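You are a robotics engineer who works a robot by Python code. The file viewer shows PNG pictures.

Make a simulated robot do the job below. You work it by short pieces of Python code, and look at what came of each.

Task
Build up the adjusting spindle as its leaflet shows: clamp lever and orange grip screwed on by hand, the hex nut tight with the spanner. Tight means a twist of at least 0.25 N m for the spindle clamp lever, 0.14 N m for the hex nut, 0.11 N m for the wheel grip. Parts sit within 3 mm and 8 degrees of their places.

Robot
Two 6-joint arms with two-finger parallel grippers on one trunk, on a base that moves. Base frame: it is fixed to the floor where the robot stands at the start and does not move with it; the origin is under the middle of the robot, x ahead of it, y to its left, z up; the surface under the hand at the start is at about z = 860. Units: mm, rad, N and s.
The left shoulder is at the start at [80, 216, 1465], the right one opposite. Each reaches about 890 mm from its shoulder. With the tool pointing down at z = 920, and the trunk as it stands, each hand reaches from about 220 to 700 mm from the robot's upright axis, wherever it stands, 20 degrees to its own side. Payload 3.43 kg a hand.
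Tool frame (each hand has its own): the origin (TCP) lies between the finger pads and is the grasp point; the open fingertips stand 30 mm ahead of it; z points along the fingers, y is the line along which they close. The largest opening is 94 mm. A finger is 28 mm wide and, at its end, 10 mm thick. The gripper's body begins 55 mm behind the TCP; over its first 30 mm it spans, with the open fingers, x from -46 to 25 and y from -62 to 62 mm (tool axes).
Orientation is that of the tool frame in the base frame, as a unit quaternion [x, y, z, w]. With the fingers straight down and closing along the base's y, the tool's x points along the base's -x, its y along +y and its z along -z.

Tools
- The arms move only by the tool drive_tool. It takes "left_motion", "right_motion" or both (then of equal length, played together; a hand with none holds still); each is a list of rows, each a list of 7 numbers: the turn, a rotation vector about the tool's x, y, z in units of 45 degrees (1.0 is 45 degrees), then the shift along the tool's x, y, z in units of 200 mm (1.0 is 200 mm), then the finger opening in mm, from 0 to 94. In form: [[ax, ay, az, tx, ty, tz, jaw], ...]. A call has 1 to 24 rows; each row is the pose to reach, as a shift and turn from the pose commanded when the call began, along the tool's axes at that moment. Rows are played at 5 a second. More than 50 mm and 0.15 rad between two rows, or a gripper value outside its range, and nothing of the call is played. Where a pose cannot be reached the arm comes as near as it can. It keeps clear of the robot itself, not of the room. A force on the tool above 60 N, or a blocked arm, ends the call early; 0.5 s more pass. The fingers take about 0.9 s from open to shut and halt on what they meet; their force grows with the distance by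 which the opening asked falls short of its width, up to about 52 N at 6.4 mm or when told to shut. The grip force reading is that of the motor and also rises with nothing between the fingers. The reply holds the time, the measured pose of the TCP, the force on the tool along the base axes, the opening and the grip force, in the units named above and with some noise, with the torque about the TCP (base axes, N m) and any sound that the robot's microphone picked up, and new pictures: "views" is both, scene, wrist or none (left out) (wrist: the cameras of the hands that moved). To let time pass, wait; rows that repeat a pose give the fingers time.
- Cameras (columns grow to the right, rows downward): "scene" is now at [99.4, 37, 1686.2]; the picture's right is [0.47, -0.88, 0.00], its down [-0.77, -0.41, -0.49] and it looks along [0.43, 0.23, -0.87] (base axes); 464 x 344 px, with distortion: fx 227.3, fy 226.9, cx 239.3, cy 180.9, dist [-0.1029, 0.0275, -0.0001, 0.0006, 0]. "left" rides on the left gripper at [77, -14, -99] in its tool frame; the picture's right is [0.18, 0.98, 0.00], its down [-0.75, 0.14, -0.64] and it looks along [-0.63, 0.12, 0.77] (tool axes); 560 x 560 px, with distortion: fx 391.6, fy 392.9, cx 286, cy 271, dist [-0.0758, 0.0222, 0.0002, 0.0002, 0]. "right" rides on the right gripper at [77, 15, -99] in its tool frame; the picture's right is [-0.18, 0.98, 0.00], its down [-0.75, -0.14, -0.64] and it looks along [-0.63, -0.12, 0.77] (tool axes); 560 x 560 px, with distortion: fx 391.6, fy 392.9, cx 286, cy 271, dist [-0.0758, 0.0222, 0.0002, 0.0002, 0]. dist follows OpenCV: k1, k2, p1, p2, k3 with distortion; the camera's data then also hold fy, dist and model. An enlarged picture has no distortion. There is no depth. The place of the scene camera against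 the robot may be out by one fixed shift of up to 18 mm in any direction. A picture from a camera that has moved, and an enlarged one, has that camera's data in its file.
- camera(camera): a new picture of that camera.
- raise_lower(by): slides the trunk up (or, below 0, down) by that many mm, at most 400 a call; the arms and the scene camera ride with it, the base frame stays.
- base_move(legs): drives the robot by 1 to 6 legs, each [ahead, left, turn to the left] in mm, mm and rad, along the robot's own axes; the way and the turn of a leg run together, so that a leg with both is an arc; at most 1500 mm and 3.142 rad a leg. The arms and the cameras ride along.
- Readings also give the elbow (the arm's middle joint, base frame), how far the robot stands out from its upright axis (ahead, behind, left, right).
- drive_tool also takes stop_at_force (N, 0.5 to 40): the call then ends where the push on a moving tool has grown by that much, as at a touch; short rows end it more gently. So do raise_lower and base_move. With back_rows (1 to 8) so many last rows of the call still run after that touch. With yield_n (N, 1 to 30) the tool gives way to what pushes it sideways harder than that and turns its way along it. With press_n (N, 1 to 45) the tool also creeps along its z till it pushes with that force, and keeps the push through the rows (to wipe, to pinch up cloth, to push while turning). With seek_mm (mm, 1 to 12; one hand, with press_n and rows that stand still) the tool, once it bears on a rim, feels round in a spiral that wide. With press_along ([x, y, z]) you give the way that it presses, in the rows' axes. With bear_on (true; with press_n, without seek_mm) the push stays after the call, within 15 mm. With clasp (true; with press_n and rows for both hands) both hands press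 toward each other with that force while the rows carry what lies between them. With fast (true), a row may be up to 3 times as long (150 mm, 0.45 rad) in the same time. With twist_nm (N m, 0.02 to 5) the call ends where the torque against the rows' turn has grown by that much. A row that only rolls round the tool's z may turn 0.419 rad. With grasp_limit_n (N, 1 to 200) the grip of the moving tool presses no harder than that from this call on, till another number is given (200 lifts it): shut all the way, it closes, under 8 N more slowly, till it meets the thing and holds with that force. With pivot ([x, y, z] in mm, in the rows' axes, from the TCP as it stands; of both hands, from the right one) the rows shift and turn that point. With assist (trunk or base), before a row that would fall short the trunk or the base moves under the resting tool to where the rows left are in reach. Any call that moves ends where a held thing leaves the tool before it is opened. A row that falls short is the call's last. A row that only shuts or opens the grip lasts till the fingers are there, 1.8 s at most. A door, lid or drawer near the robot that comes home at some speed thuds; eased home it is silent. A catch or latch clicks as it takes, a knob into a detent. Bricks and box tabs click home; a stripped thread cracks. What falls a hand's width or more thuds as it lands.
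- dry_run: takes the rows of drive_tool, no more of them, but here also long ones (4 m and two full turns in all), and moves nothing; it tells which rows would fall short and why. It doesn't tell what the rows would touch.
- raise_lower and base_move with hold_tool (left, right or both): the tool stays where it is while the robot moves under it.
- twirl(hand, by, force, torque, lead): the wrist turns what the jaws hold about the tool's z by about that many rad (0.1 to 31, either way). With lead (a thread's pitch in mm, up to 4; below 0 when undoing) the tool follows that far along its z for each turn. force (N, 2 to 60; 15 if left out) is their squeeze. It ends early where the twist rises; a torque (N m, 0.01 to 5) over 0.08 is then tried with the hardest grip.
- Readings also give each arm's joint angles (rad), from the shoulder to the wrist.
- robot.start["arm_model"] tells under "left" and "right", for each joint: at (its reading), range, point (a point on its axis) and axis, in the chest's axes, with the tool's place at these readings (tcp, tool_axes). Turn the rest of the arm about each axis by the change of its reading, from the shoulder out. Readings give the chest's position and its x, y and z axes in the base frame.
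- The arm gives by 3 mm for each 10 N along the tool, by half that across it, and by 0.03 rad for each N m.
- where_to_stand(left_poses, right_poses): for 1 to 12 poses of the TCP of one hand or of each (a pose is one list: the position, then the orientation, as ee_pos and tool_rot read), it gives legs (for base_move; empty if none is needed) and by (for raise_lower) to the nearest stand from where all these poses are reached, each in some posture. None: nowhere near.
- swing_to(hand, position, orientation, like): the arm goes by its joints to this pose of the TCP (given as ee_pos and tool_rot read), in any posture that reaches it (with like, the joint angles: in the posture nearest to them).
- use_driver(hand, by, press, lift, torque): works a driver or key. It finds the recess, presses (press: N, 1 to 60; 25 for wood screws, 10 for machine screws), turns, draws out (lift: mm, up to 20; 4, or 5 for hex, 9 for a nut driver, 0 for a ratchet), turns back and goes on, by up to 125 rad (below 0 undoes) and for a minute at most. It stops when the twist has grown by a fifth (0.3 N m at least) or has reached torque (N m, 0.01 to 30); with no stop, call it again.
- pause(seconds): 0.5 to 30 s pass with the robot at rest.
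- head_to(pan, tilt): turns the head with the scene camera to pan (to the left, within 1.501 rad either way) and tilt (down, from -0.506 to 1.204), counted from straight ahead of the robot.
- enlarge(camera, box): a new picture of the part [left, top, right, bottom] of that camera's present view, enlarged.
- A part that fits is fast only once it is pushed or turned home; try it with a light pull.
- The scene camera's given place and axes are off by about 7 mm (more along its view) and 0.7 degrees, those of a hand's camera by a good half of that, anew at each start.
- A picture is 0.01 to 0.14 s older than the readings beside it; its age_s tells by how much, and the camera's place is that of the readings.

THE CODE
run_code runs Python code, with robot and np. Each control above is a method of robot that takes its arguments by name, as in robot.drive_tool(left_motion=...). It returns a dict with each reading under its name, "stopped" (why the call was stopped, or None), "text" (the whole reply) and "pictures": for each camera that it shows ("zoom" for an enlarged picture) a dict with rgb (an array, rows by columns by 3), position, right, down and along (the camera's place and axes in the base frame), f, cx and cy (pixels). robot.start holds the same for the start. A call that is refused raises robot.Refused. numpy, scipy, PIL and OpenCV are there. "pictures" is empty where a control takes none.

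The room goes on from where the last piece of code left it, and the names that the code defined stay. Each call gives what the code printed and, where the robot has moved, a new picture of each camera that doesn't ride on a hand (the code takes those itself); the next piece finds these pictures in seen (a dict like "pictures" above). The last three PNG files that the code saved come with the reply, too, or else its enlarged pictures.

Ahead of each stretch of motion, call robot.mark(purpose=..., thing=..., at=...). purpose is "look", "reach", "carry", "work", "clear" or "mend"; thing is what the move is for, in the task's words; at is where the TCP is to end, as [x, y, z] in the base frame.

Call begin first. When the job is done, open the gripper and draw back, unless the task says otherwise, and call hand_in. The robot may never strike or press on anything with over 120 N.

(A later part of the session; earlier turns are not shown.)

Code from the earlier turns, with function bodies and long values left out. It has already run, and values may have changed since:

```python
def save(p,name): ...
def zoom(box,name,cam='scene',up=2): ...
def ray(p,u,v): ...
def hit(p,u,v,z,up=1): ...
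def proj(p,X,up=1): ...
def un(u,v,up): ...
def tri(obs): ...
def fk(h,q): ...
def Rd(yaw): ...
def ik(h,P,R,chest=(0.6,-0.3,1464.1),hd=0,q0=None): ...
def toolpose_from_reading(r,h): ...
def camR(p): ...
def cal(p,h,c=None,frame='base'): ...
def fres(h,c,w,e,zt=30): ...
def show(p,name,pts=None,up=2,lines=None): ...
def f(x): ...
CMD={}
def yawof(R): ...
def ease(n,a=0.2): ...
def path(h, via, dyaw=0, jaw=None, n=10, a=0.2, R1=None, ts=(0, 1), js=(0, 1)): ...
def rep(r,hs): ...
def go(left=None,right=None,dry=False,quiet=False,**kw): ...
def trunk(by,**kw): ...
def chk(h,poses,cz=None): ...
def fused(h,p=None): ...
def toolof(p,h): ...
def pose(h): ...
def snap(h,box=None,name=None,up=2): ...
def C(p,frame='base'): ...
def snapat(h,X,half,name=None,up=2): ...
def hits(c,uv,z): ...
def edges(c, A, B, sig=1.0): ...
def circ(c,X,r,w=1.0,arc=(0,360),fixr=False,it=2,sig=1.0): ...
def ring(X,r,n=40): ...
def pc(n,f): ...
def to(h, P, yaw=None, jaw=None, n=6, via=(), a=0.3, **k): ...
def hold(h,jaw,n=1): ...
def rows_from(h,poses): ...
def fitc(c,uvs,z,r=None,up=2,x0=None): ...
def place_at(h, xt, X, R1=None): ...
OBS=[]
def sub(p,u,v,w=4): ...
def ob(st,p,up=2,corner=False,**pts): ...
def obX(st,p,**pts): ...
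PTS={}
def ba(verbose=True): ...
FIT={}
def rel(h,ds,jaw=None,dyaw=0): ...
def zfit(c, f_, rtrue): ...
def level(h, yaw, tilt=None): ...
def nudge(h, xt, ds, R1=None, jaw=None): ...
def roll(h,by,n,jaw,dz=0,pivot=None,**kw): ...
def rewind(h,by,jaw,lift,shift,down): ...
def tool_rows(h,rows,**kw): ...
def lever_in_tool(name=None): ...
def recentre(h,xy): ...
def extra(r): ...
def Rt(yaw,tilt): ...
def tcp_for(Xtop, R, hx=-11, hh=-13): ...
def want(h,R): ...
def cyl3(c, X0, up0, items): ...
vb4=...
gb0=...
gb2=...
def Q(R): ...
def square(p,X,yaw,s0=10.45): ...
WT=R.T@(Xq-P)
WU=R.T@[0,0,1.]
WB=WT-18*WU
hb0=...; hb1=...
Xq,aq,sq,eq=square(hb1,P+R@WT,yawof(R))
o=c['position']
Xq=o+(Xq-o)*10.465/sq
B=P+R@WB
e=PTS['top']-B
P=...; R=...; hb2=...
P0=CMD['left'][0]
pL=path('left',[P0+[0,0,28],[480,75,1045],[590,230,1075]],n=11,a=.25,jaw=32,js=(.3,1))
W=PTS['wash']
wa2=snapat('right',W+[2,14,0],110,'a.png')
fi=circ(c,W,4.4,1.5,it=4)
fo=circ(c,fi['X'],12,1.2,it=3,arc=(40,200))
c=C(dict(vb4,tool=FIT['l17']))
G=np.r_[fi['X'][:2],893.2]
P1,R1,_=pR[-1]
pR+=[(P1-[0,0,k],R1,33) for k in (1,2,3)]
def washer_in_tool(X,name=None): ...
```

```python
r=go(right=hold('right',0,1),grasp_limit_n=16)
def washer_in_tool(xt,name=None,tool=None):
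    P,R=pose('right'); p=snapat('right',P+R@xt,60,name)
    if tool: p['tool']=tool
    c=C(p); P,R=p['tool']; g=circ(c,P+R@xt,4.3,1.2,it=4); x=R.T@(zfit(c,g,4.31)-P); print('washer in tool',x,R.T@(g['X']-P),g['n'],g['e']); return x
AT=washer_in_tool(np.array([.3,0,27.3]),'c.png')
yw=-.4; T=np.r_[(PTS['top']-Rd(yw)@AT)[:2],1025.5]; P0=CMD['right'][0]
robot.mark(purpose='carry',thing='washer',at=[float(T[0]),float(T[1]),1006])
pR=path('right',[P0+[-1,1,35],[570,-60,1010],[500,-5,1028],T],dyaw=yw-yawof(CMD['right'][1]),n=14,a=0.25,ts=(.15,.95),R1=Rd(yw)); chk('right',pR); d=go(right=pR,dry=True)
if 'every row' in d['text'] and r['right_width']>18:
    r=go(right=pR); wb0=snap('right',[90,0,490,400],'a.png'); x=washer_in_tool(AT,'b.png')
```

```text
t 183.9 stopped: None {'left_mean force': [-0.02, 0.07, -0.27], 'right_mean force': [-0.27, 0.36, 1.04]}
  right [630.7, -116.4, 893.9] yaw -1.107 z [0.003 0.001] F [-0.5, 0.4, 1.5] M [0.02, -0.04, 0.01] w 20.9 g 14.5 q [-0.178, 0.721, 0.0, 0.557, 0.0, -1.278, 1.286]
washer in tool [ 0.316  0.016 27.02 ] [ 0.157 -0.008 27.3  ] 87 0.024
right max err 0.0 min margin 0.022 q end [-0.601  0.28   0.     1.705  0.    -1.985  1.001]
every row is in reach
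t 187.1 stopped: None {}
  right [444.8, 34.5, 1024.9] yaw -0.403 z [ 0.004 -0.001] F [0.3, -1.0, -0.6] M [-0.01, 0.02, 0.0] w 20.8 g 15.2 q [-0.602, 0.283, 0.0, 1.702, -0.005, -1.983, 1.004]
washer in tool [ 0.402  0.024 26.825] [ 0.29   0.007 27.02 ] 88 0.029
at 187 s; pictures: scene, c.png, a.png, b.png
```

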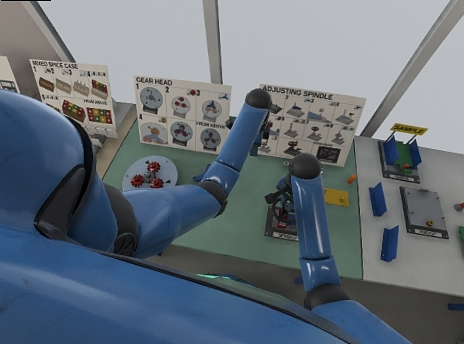

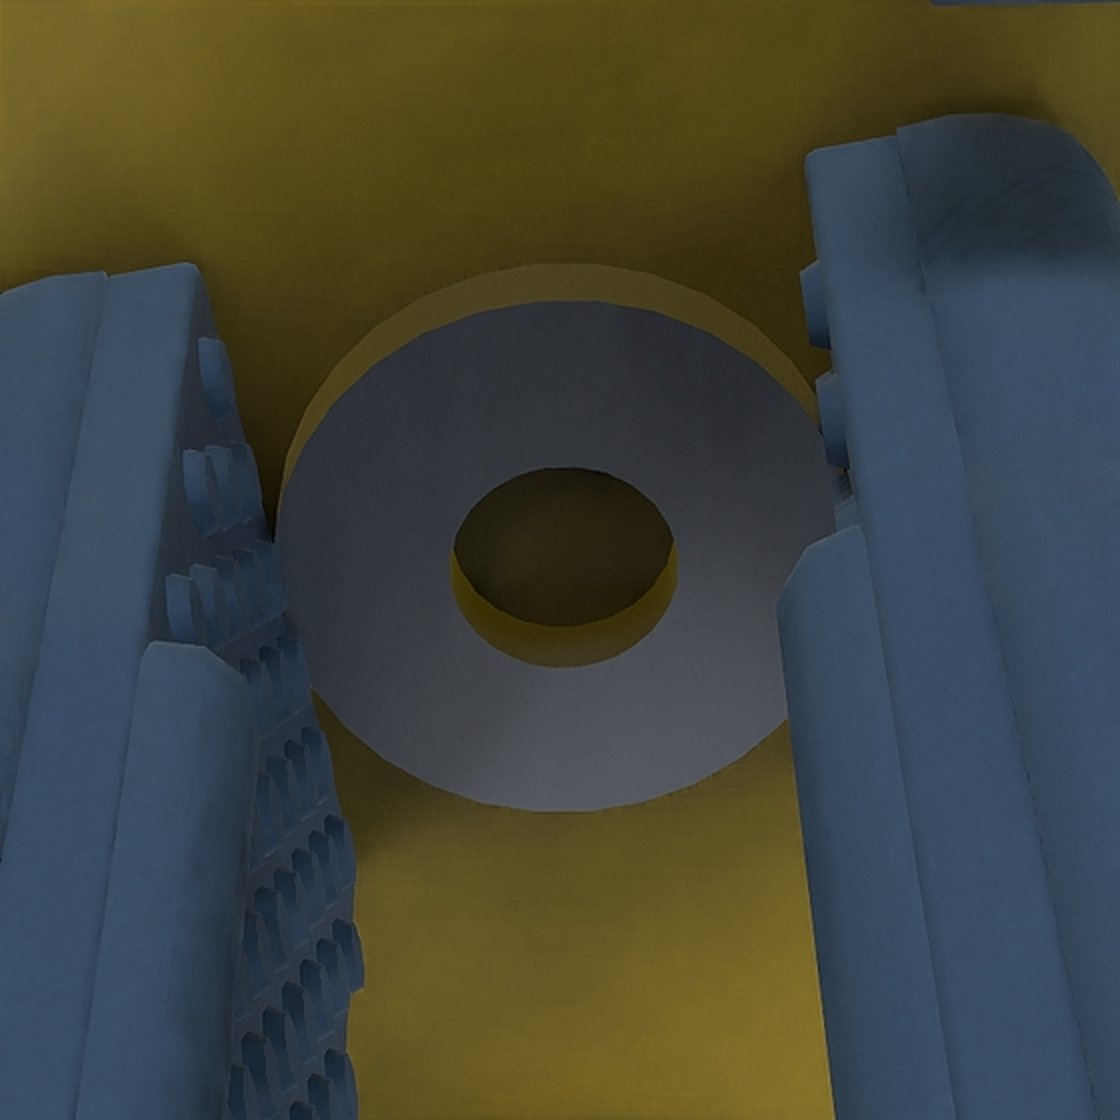

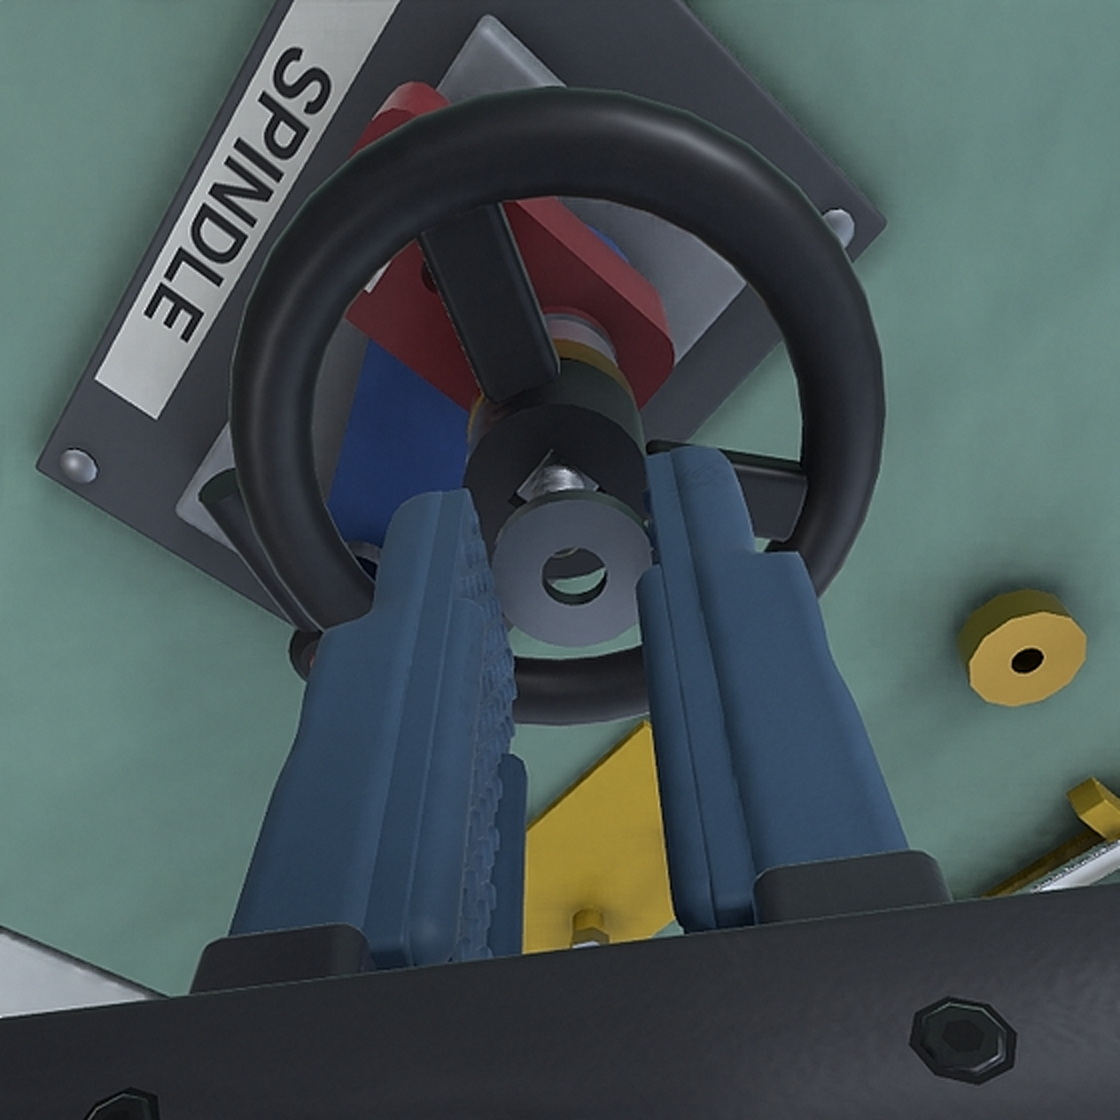

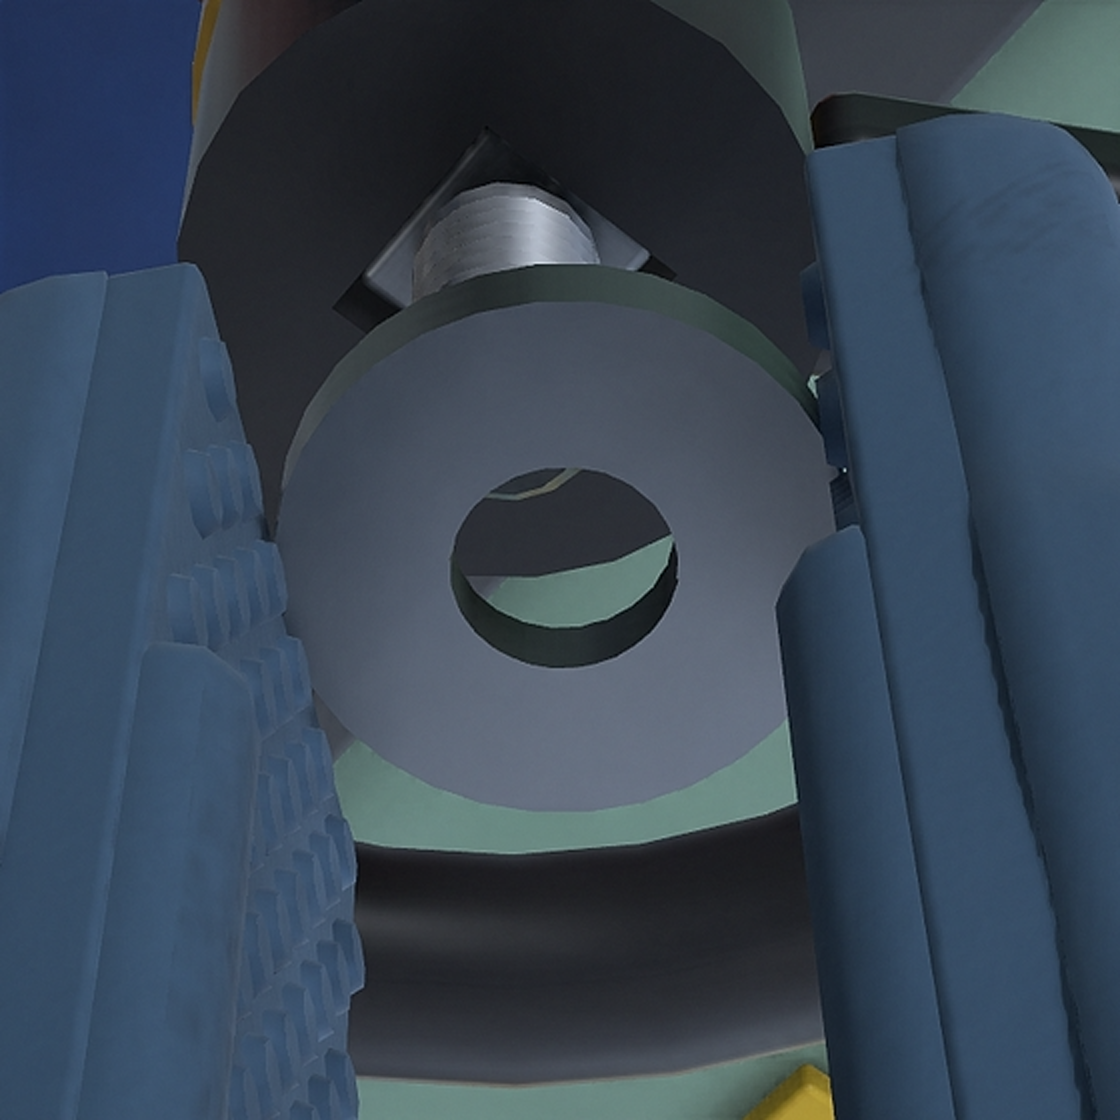

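```python
ob('r8',wb0,corner=True,l3=(95,378),l4=(158,420),d1=(371,291)); ob('r8',wb0,bnr=(79,466))
ba(['top','nut'])
P,R=FIT['r8']; wb1=snapat('right',pose('right')[0]+R@AT,60); wb1['tool']=(P,R); c=C(wb1)
print('hub square',np.mean([hit(c,*uv,975.5,2) for uv in ((331,308),(677,276))],0)); pc('hub',circ(c,np.r_[PTS['top'][:2],975.5],13.9,.9,arc=(100,240),fixr=True))
AB=AT+[0,0,3]; B=P+R@AB; e=PTS['top']-B; print('bottom',B,'err',e)
if np.linalg.norm(e[:2])<3:
    r=go(right=nudge('right',AB,[(e[0],e[1],z) for z in [-.5,-2.5,-5,-7,-9,-11,-13,-15,-17,-18.5,-20,-21.5,-23]]),stop_at_force=3)
    P,R=pose('right'); wb2=snapat('right',P+R@AT,60,'a.png'); print(P+R@AB)
```

```text
cost 2544.583470268209 258
[  4.544  -1.953  -1.381  -0.285   1.357   0.103  -6.093  -6.452   5.854  -7.533 -11.041  -5.474  13.774   0.754] 
 [0.224 0.132 0.281 0.652 0.954 0.633 0.242 0.183 0.274 1.015 1.315 0.775 0.044 0.103]
[('r0', 'l2', array([-0.3,  2.5])), ('r0', 'l3', array([-0.1, -3.5])), ('l8', 'k1', array([0.3, 2.8])), ('r0', 'stud', array([2.6, 0.9])), ('r5', 'l1', array([-4.8, -1.7])), ('l16', 'k1', array([-0.5, -2.7])), ('l17', 'd1', array([3.9, 3.9])), ('l19', 'l3', array([ 0.4, -4.1])), ('l19', 'l4', array([-0.8, -3.2])), ('l19', 'd1', array([-0.1,  5.9])), ('l20', 'l2', array([-0.9, -3.7])), ('l20', 'd1', array([1. , 7.3])), ('l20', 'lev', array([-0.6, -4.6])), ('l21', 'd2', array([ 5.4, -1.2])), ('r8', 'l3', array([8.8, 5.5])), ('r8', 'l4', array([9.8, 6.8])), ('r8', 'd1', array([-21.1, -16.1])), ('r8', 'bnr', array([4.3, 4.4]))]
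nut [635.185 -80.332 879.834] [0.252 0.163 0.452]
top [445.053  33.826 988.622] [0.172 0.14  0.242]
hub square [437.113  31.453 975.5  ]
hub [445.304  33.638 975.5  ] r 13.9 n 35 e 0.105
bottom [439.04   32.376 993.025] err [ 6.014  1.451 -4.403]
at 187 s; pictures: 425_zoom.png
```

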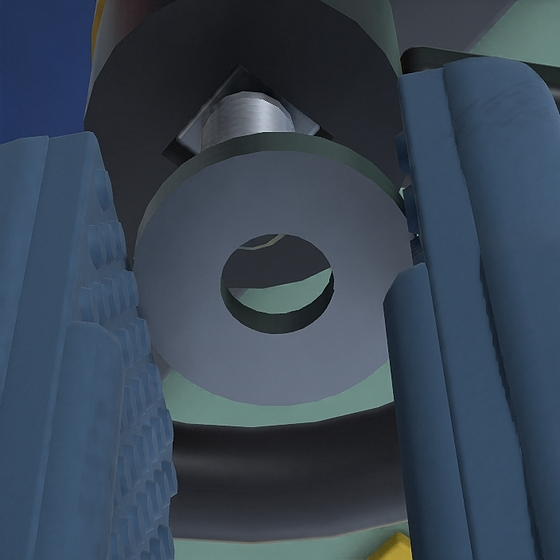

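```python
OBS[:]=[(o[0],'d4',o[2],o[3]) if (o[0]=='r8' and o[1]=='d1') else o for o in OBS]
ba(['top','nut'])
P,R=FIT['r8']; wb1['tool']=(P,R); c=C(wb1)
Hq=np.mean([hit(c,*uv,975.5,2) for uv in ((331,308),(677,276))],0); print('hub square',Hq); pc('hub',circ(c,np.r_[PTS['top'][:2],975.5],13.9,.9,arc=(100,240),fixr=True))
AB=AT+[0,0,3]; B=P+R@AB; e=PTS['top']-B; print('bottom',B,'err',e)
if np.linalg.norm(e[:2])<3 and np.linalg.norm((Hq-PTS['top'])[:2])<1:
    r=go(right=nudge('right',AB,[(e[0],e[1],z) for z in [-.5,-2.5,-5,-7,-9,-11,-13,-15,-17,-18.5,-20,-21.5,-23]]),stop_at_force=3)
    P,R=pose('right'); wb2=snapat('right',P+R@AT,60,'a.png'); print(P+R@AB)
```

```text
cost 263.85010888487625 258
[ 4.787 -2.89  -0.796 -4.912 -1.63  -2.368 -7.51  -4.423  5.544  2.55  -1.935  2.163 13.717  0.703] 
 [0.225 0.133 0.28  0.653 0.96  0.633 0.24  0.183 0.275 1.019 1.313 0.776 0.044 0.103]
[('r5', 'l1', array([-2.6, -1.2]))]
nut [635.658 -80.379 879.267] [0.249 0.163 0.452]
top [444.18   33.386 988.026] [0.173 0.14  0.242]
hub square [444.601  33.101 975.5  ]
hub [444.317  32.805 975.5  ] r 13.9 n 56 e 0.048
bottom [445.712  34.509 995.371] err [-1.532 -1.123 -7.345]
t 190.1 stopped: stopped in row 12 (right hand): the force on the tool changed by as much as was asked; the commanded pose now lies on the row's line, as far along as the tool got {}
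  right [444.6, 32.5, 1005.4] yaw -0.403 z [ 0.004 -0.001] F [-1.0, -0.1, 2.0] M [0.0, 0.02, -0.01] w 20.8 g 14.6 q [-0.6, 0.262, 0.0, 1.669, -0.003, -1.929, 1.004]
[444.366  32.743 975.965]
at 190 s; pictures: scene, a.png
```

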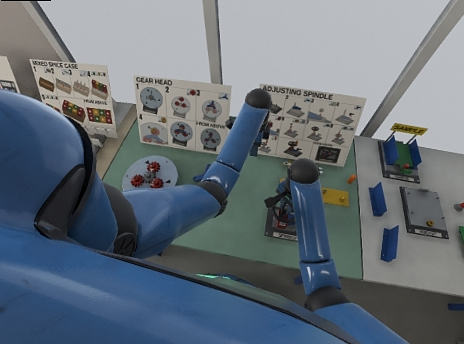

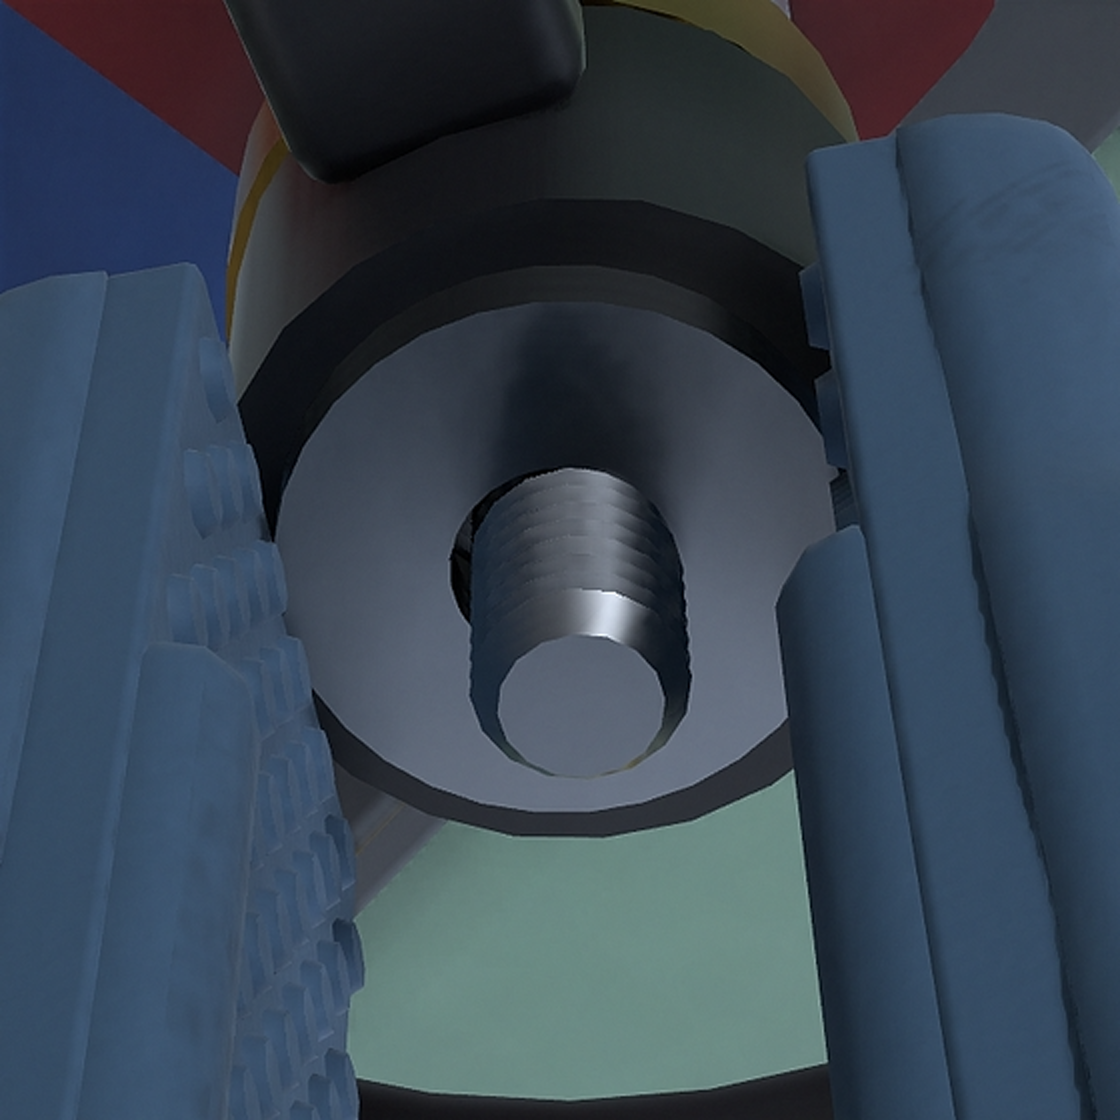

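```python
c=C(dict(wa2,tool=FIT['r7'])); NT=PTS['nut'].copy(); Hx=np.array([hit(c,*uv,NT[2],2) for uv in ((591,349),(655,236),(777,232),(828,341),(760,452),(645,455))]); m=Hx.mean(0)
ang=np.degrees(np.arctan2(*(Hx-m)[:,[1,0]].T)); print(m,ang%60,np.linalg.norm(Hx-m,axis=1)); pc('bore',circ(c,m,4.3,.5))
print('bottom edge',[hit(c,650,213,z,2) for z in (870,871,872,873)],Hx[1])
a0=np.mean(ang%60); yn=np.radians(a0-60 if a0>30 else a0); print(np.degrees(yn))
robot.mark(purpose='clear',thing='washer',at=[470,20,1026])
r=go(right=[(CMD['right'][0]+[0,0,.5],CMD['right'][1],30),(CMD['right'][0]+[0,0,.5],CMD['right'][1],32)],quiet=True); P0=CMD['right'][0]; print(r['right_width'])
G=np.r_[m[:2],902.7]
pR=path('right',[P0+[0,0,19],[500,0,1028],[615,-68,975],G+[0,0,28]],dyaw=yn-yawof(CMD['right'][1]),jaw=28,n=14,a=0.3,ts=(.15,.9),js=(.3,.8),R1=Rd(yn)); chk('right',pR+[(G,Rd(yn),0)]); d=go(right=pR,dry=True); print(np.array([p[0] for p in pR[:4]]))
if 'every row' in d['text']:
    robot.mark(purpose='reach',thing='hex nut',at=list(map(float,G)))
    r=go(right=pR); na1=snapat('right',NT,60,'a.png'); c=C(na1); P,R=na1['tool']; f_=circ(c,m,4.3,1.2,it=4); pc('bore',f_); print(R.T@(f_['X']-P))
```

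```text
[635.682 -80.383 879.267] [16.363 17.588 17.486 17.86  17.351 17.521] [7.582 7.583 7.498 7.595 7.696 7.593]
bore [635.634 -80.401 879.267] r 4.33 n 90 e 0.02
bottom edge [array([630.875, -75.621, 870.   ]), array([630.709, -75.462, 871.   ]), array([630.543, -75.303, 872.   ]), array([630.377, -75.144, 873.   ])] [630.084 -75.269 879.267]
17.361484805961826
32.9
right max err 0.0 min margin 0.023 q end [-0.241  0.782  0.     0.467 -0.    -1.249 -0.062]
every row is in reach
[[ 444.532   32.637 1015.3  ]
 [ 444.541   32.632 1025.538]
 [ 453.161   27.565 1026.886]
 [ 479.058   12.333 1027.805]]
t 194.8 stopped: None {}
  right [636.9, -79.7, 929.8] yaw 0.305 z [-0.002 -0.002] F [0.5, 0.2, 0.2] M [0.01, -0.01, -0.03] w 29.6 g 0.0 q [-0.239, 0.716, 0.0, 0.686, 0.0, -1.403, -0.066]
bore [635.559 -80.377 879.267] r 4.321 n 90 e 0.014
[ 1.029 -0.244 50.419]
at 195 s; pictures: scene, a.png
```

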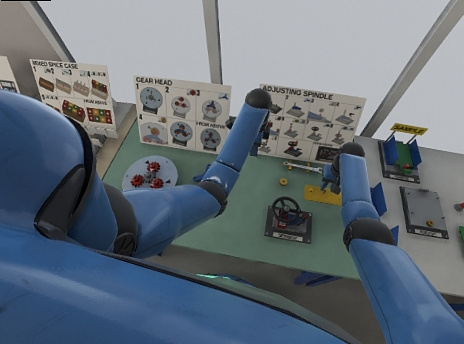

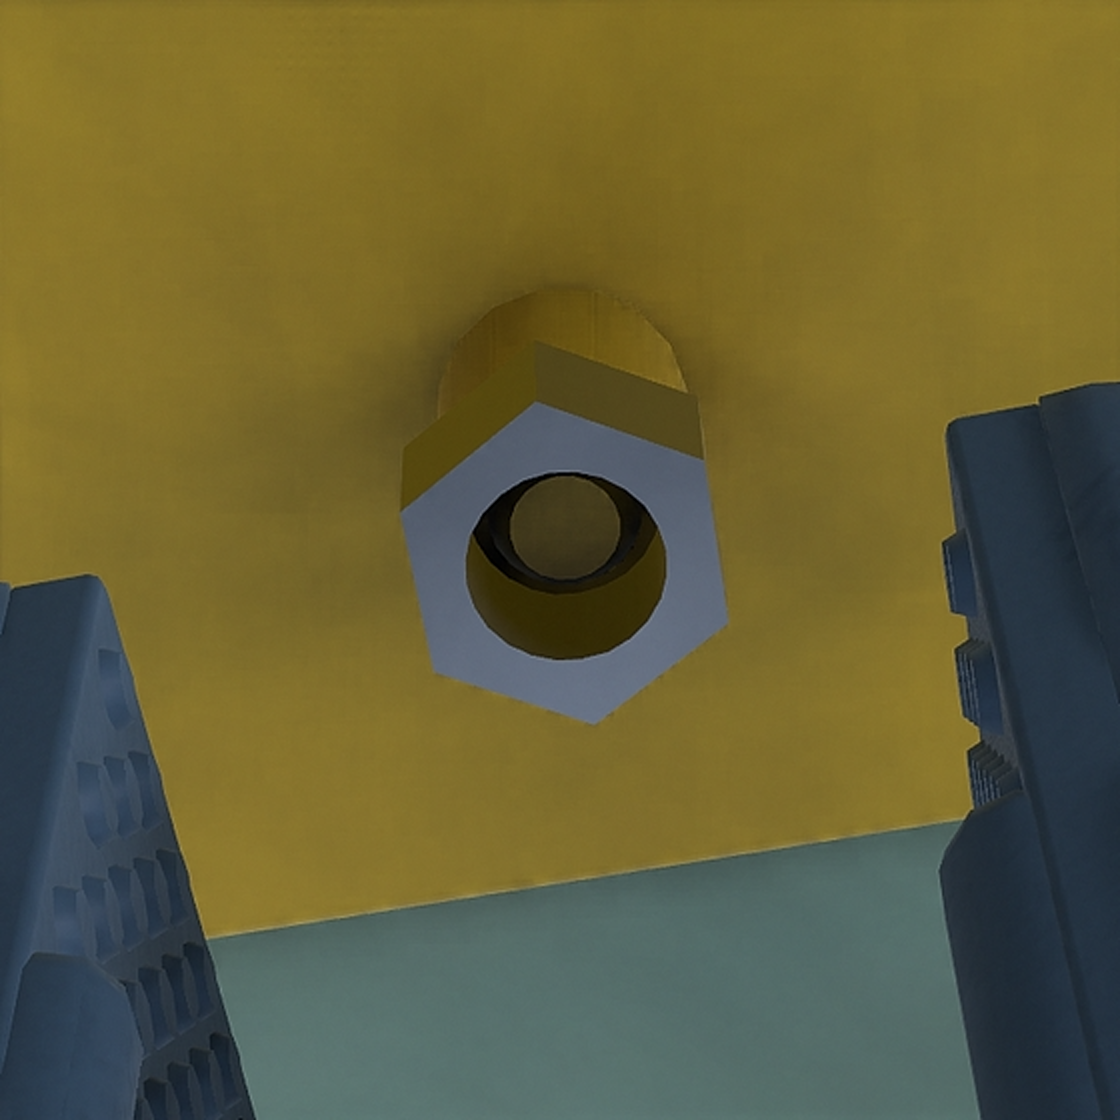

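```python
Hx=np.array([hit(c,*uv,879.27,2) for uv in ((535,402),(705,459),(729,622),(594,724),(434,671),(401,513))]); m=Hx.mean(0); rr=np.linalg.norm(Hx-m,axis=1).mean(); o=c['position']; k=7.506/rr; Mn=o+(m-o)*k; RB=f_['r']*k; print(rr,Mn,RB)
top=o+(Hx[0]-o)*k; print(top,[hit(c,535,341,z,2) for z in (872,873,874)])
G=np.r_[Mn[:2],Mn[2]+24.3]
r=go(right=to('right',G,jaw=26,n=5,via=[G+[0,0,10]]))
def nut_in_tool(xt,name=None,w=1.5,tool=None):
    P,R=pose('right'); p=snapat('right',P+R@xt,50,name)
    if tool: p['tool']=tool
    c=C(p); P,R=p['tool']; g=circ(c,P+R@xt,RB,w,it=4); x=R.T@(zfit(c,g,RB)-P); print('nut in tool',x,g['n'],g['e']); return x
x=nut_in_tool(np.array([0,0,24.3]),'a.png')
```

```text
7.535656437257297 [635.299 -80.386 879.837] 4.303994784003791
[628.137 -82.631 879.837] [array([628.717, -82.519, 872.   ]), array([628.313, -82.575, 873.   ]), array([627.91, -82.63, 874.  ])]
t 196.1 stopped: None {}
  right [634.1, -81.9, 904.8] yaw 0.305 z [-0.002 -0.002] F [-0.1, -0.3, -0.4] M [0.01, 0.0, -0.01] w 26.7 g 0.0 q [-0.239, 0.761, 0.0, 0.515, 0.0, -1.278, -0.068]
nut in tool [-1.397  0.41  24.765] 90 0.016
at 196 s; pictures: scene, a.png
```

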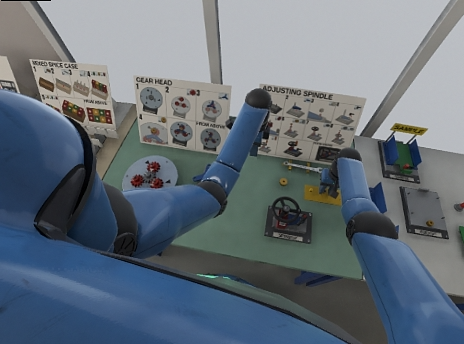

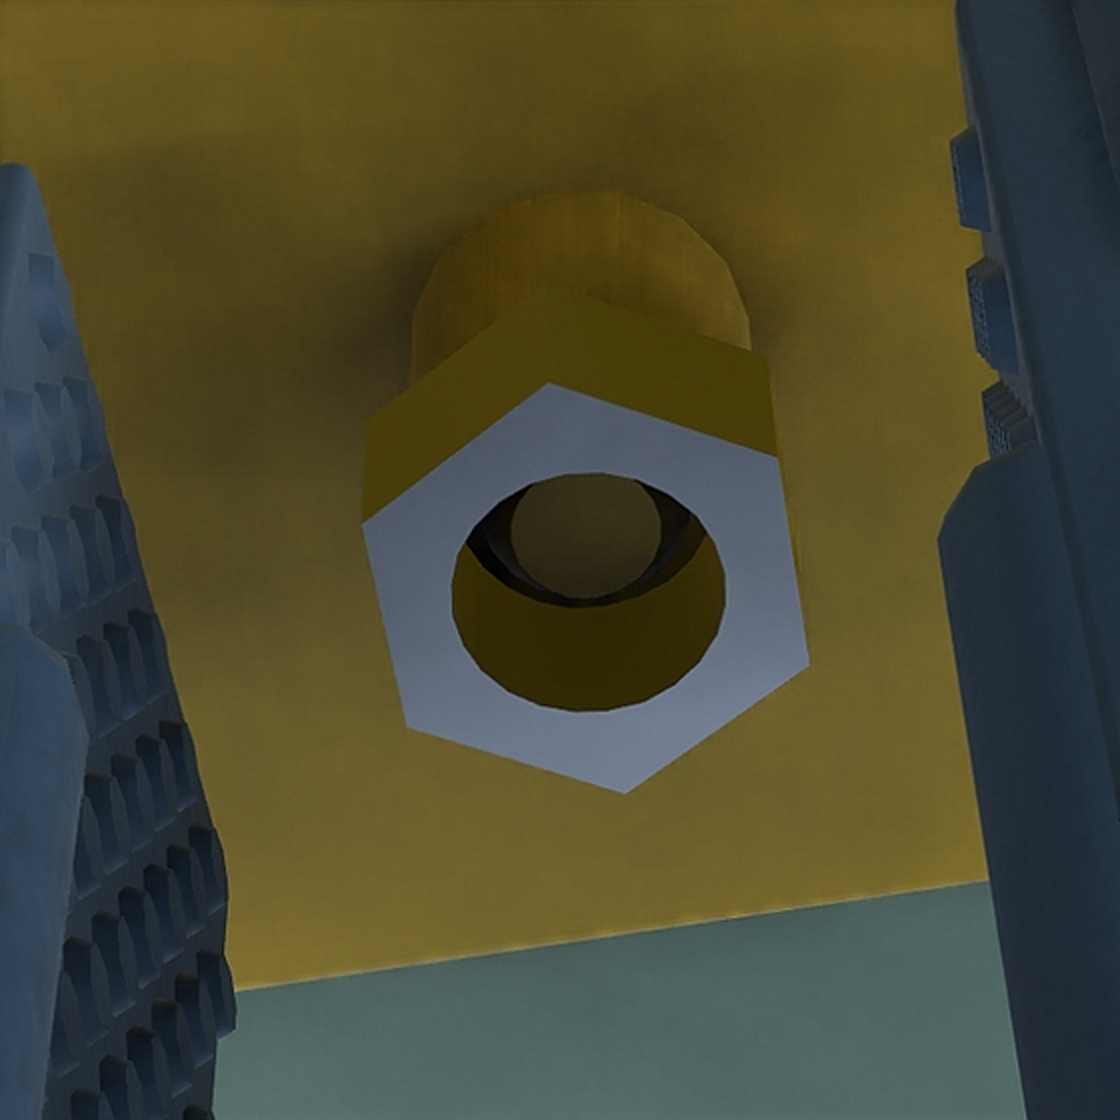

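```python
P0,R0=CMD['right']; r=go(right=[(P0+R0@[-1.1,.3,.4],R0,j) for j in (22,0)],grasp_limit_n=18)
NTt=nut_in_tool(np.array([0,0,24.4])); NB=NTt+[0,0,6.5]
yw=3.48; T=np.r_[(PTS['top']-Rd(yw)@NB)[:2],1025.5]; P0=CMD['right'][0]
robot.mark(purpose='carry',thing='hex nut',at=[float(T[0]),float(T[1]),1015])
pR=path('right',[P0+[0,0,15],P0+[-2,1,40],[570,-35,1010],[500,5,1028],T],dyaw=yw-yawof(CMD['right'][1]),n=20,a=0.25,ts=(.1,1),R1=Rd(yw)); chk('right',pR); d=go(right=pR,dry=True)
if 'every row' in d['text'] and 10.5<r['right_width']<14:
    r=go(right=pR,fast=True); nb0=snap('right',[60,0,500,440],'a.png'); x=nut_in_tool(NTt,'b.png',w=.8)
```

```text
t 197.7 stopped: None {}
  right [635.3, -79.5, 906.1] yaw 0.305 z [-0.004 -0.003] F [0.0, 0.3, 0.3] M [-0.01, 0.03, 0.01] w 12.3 g 16.2 q [-0.239, 0.775, 0.0, 0.49, 0.0, -1.267, -0.066]
nut in tool [-0.9    0.009 24.096] 70 0.016
right max err 0.0 min margin 0.025 q end [-0.601  0.28   0.     1.703  0.    -1.983 -2.879]
every row is in reach
t 202.2 stopped: None {}
  right [443.8, 33.9, 1025.1] yaw -2.802 z [ 0.    -0.002] F [-0.1, -0.9, -1.2] M [0.0, 0.01, 0.0] w 12.3 g 16.1 q [-0.6, 0.281, 0.0, 1.709, 0.0, -1.99, -2.883]
nut in tool [-0.639  0.027 23.741] 74 0.031
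at 202 s; pictures: scene, a.png, b.png
```

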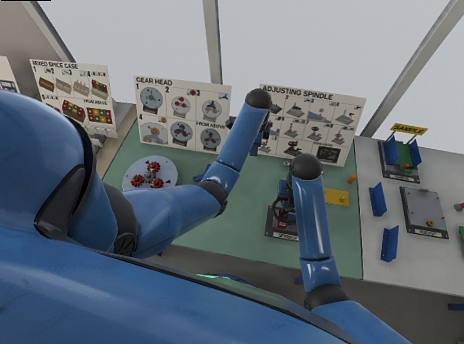

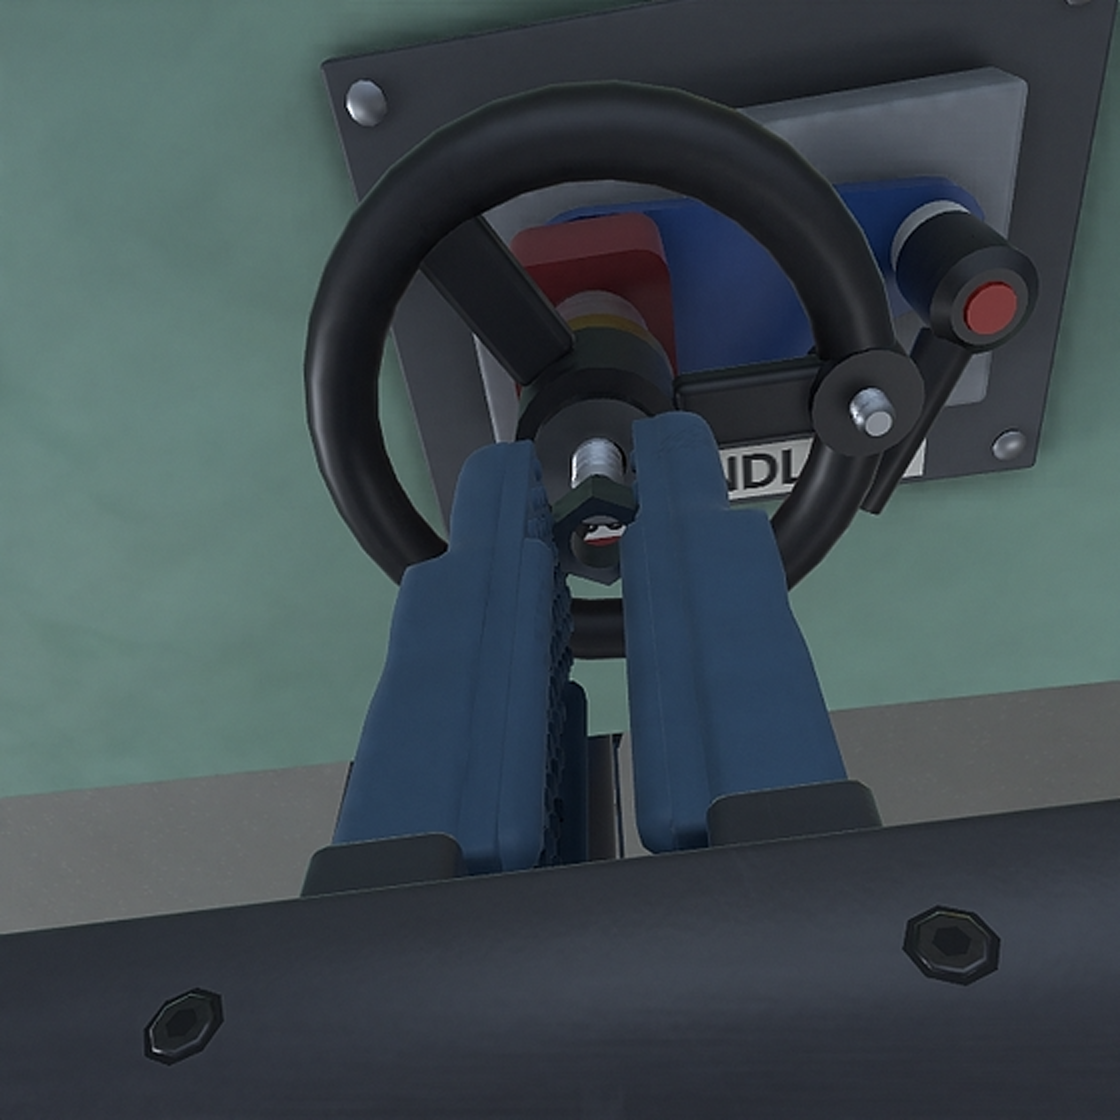

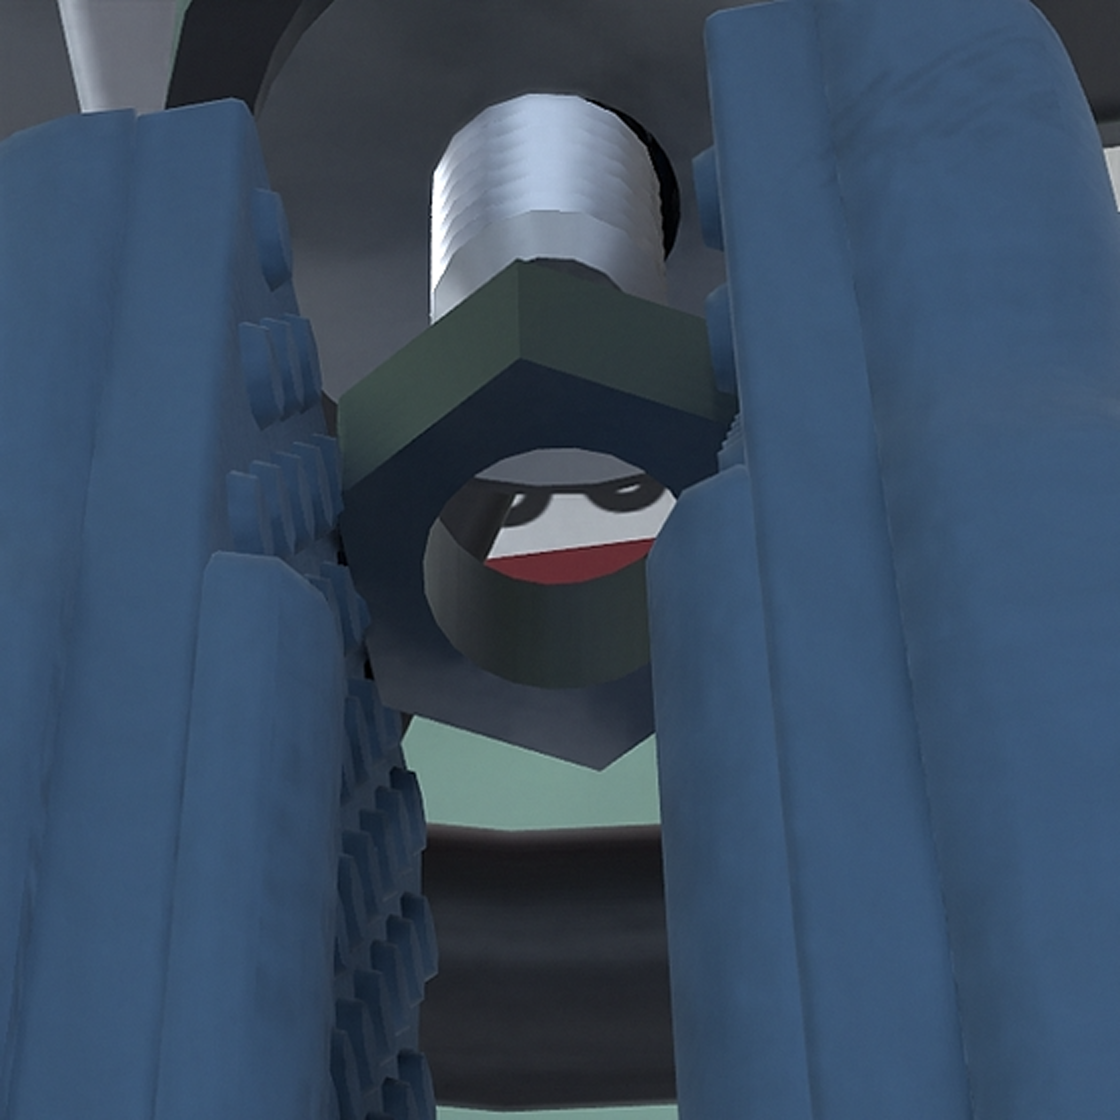

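```python
nb1=snapat('right',pose('right')[0]+pose('right')[1]@NTt,50)
ob('r9',nb0,corner=True,l3=(923,474)); ob('r9',nb0,bfl=(366,103),lev=(993,310),bnr=(1009,445),ws=(878,423)); ob('l22',hb2,ws=(532,908)); PTS['ws']=np.array([457,-9,978.])
ba(['top','ws'])
P,R=FIT['r9']; nb1['tool']=(P,R); c=C(nb1); f_=circ(c,PTS['top']-[0,0,1.5],4,.6,arc=(-30,70),fixr=True); pc('chamfer',f_); f_=circ(c,np.r_[PTS['top'][:2],978.5],10.97,.8,arc=(-20,70),fixr=True); pc('washer',f_)
NB=np.array([-.75,0.02,30.45]); B=P+R@NB; e=PTS['top']-B; print('bottom',B,'err',e)
if np.linalg.norm(e[:2])<2.5:
    r=go(right=nudge('right',NB,[(e[0],e[1],z) for z in [-.5,-2.5,-5,-6.5,-8,-9.5,-11,-12.5,-14,-15.5,-17]]),stop_at_force=3)
    x=nut_in_tool(NTt,'b.png',w=.8); P,R=CMD['right']; print(P+R@NB)
```

```text
cost 274.80451792016873 268
[ 4.791 -2.886 -0.805 -4.894 -1.635 -2.373 -7.53  -4.469  5.573  2.267 -1.903  2.093 13.715  0.697] 
 [0.219 0.13  0.266 0.645 0.949 0.628 0.228 0.17  0.256 0.934 1.205 0.739 0.043 0.098]
[('r5', 'l1', array([-2.6, -1.2]))]
top [444.226  33.405 988.007] [0.159 0.135 0.225]
ws [457.663  -8.928 978.402] [0.17  0.233 0.327]
chamfer [444.099  33.573 986.507] r 4.0 n 77 e 0.029
washer [444.314  33.075 978.5  ] r 10.97 n 39 e 0.08
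bottom [443.797  33.379 995.795] err [ 0.429  0.027 -7.789]
t 204.5 stopped: stopped in row 9 (right hand): the force on the tool changed by as much as was asked; the commanded pose now lies on the row's line, as far along as the tool got {}
  right [445.4, 34.7, 1013.3] yaw -2.802 z [0. 0.] F [-0.1, -0.4, 1.4] M [-0.03, -0.05, 0.05] w 12.3 g 15.9 q [-0.6, 0.274, 0.0, 1.679, 0.0, -1.953, -2.883]
nut in tool [-0.88  -0.023 24.315] 70 0.017
[444.717  33.941 983.835]
at 205 s; pictures: scene, b.png
```

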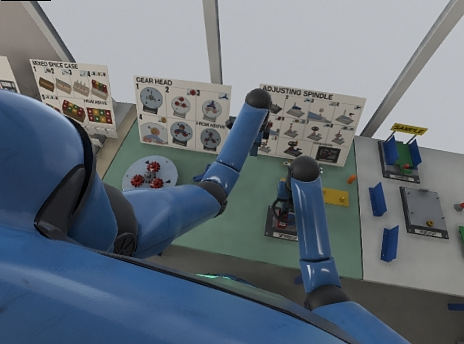

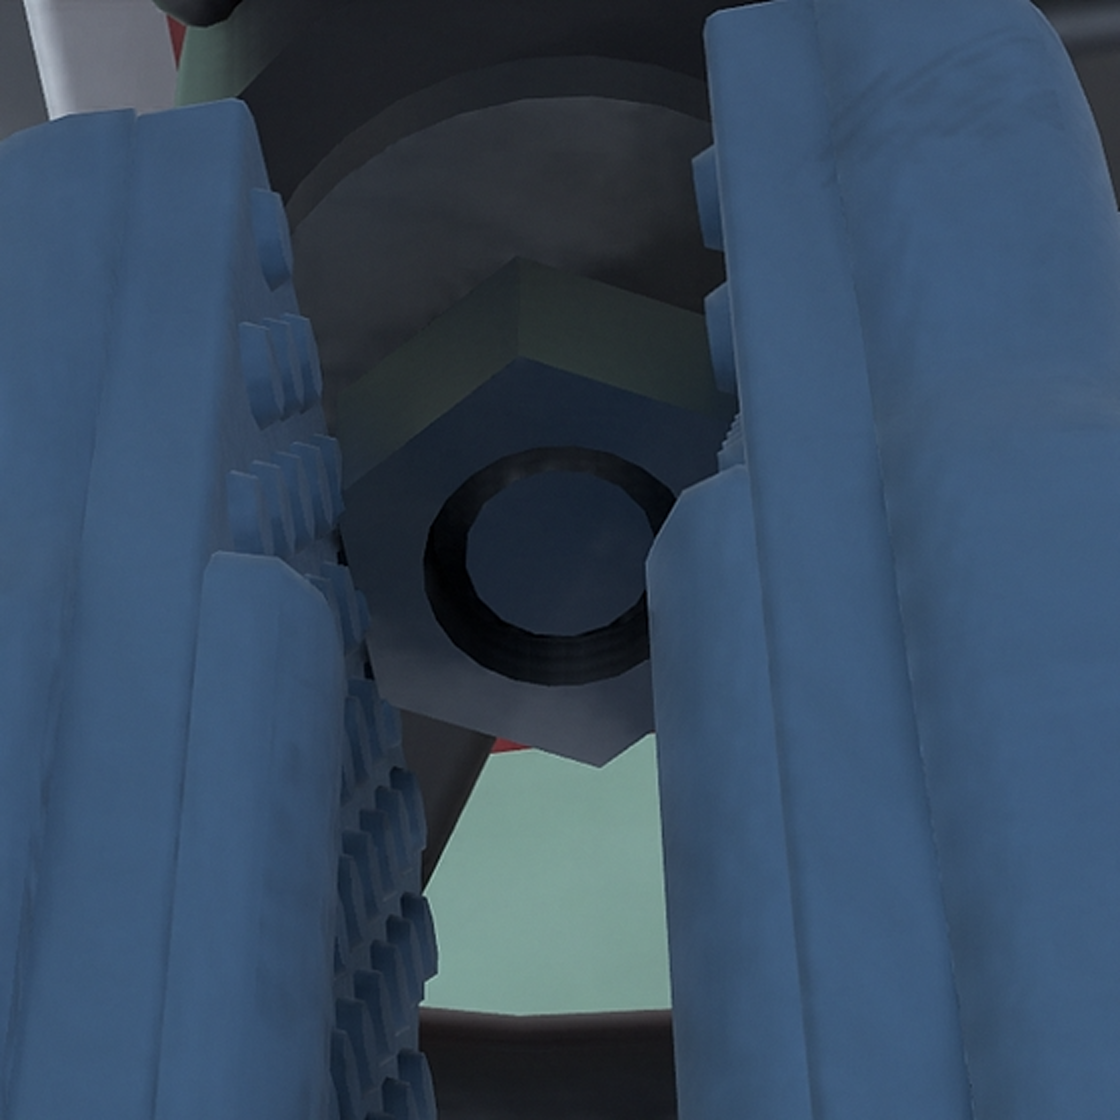

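```python
robot.mark(purpose='work',thing='hex nut',at=[444,33,1010])
r=roll('right',5.78,18,0,pivot=[-.7,0,0],press_n=3,twist_nm=0.1); TURN=5.78
def gap(name=None):
    P,R=pose('right'); p=snapat('right',P+R@[0,0,25],50,name); c=C(p); P,R=p['tool']; return p
def back(h,by,jaw,shift,n=None):
    s=np.array(shift,float); n=n or int(np.ceil(abs(by)/.385))+1
    return tool_rows(h,[[0,0,0,0,0,0,jaw],[0,0,0,*s,jaw]]+[[0,0,-by*t,*s,jaw] for t in ease(n,0.08)])
if not r['stopped']:
    sh=recentre('right',PTS['top'])*.6; sh[2]=-1.2
    r=back('right',5.236,24,sh); g1=gap('a.png')
```

```text
t 208.9 stopped: None {}
  right [444.7, 34.1, 1012.9] yaw -2.299 z [-0.002 -0.001] F [1.6, 0.2, 1.5] M [0.02, -0.09, 0.0] w 12.3 g 16.5 q [-0.602, 0.272, 0.0, 1.677, 0.0, -1.951, 2.901]
t 213.1 stopped: None {}
  right [444.4, 33.8, 1012.9] yaw 2.941 z [-0.    -0.004] F [-0.1, 0.2, -0.2] M [-0.02, 0.03, -0.01] w 24.4 g 0.1 q [-0.602, 0.272, 0.0, 1.676, -0.002, -1.951, -2.34]
at 213 s; pictures: scene, a.png
```

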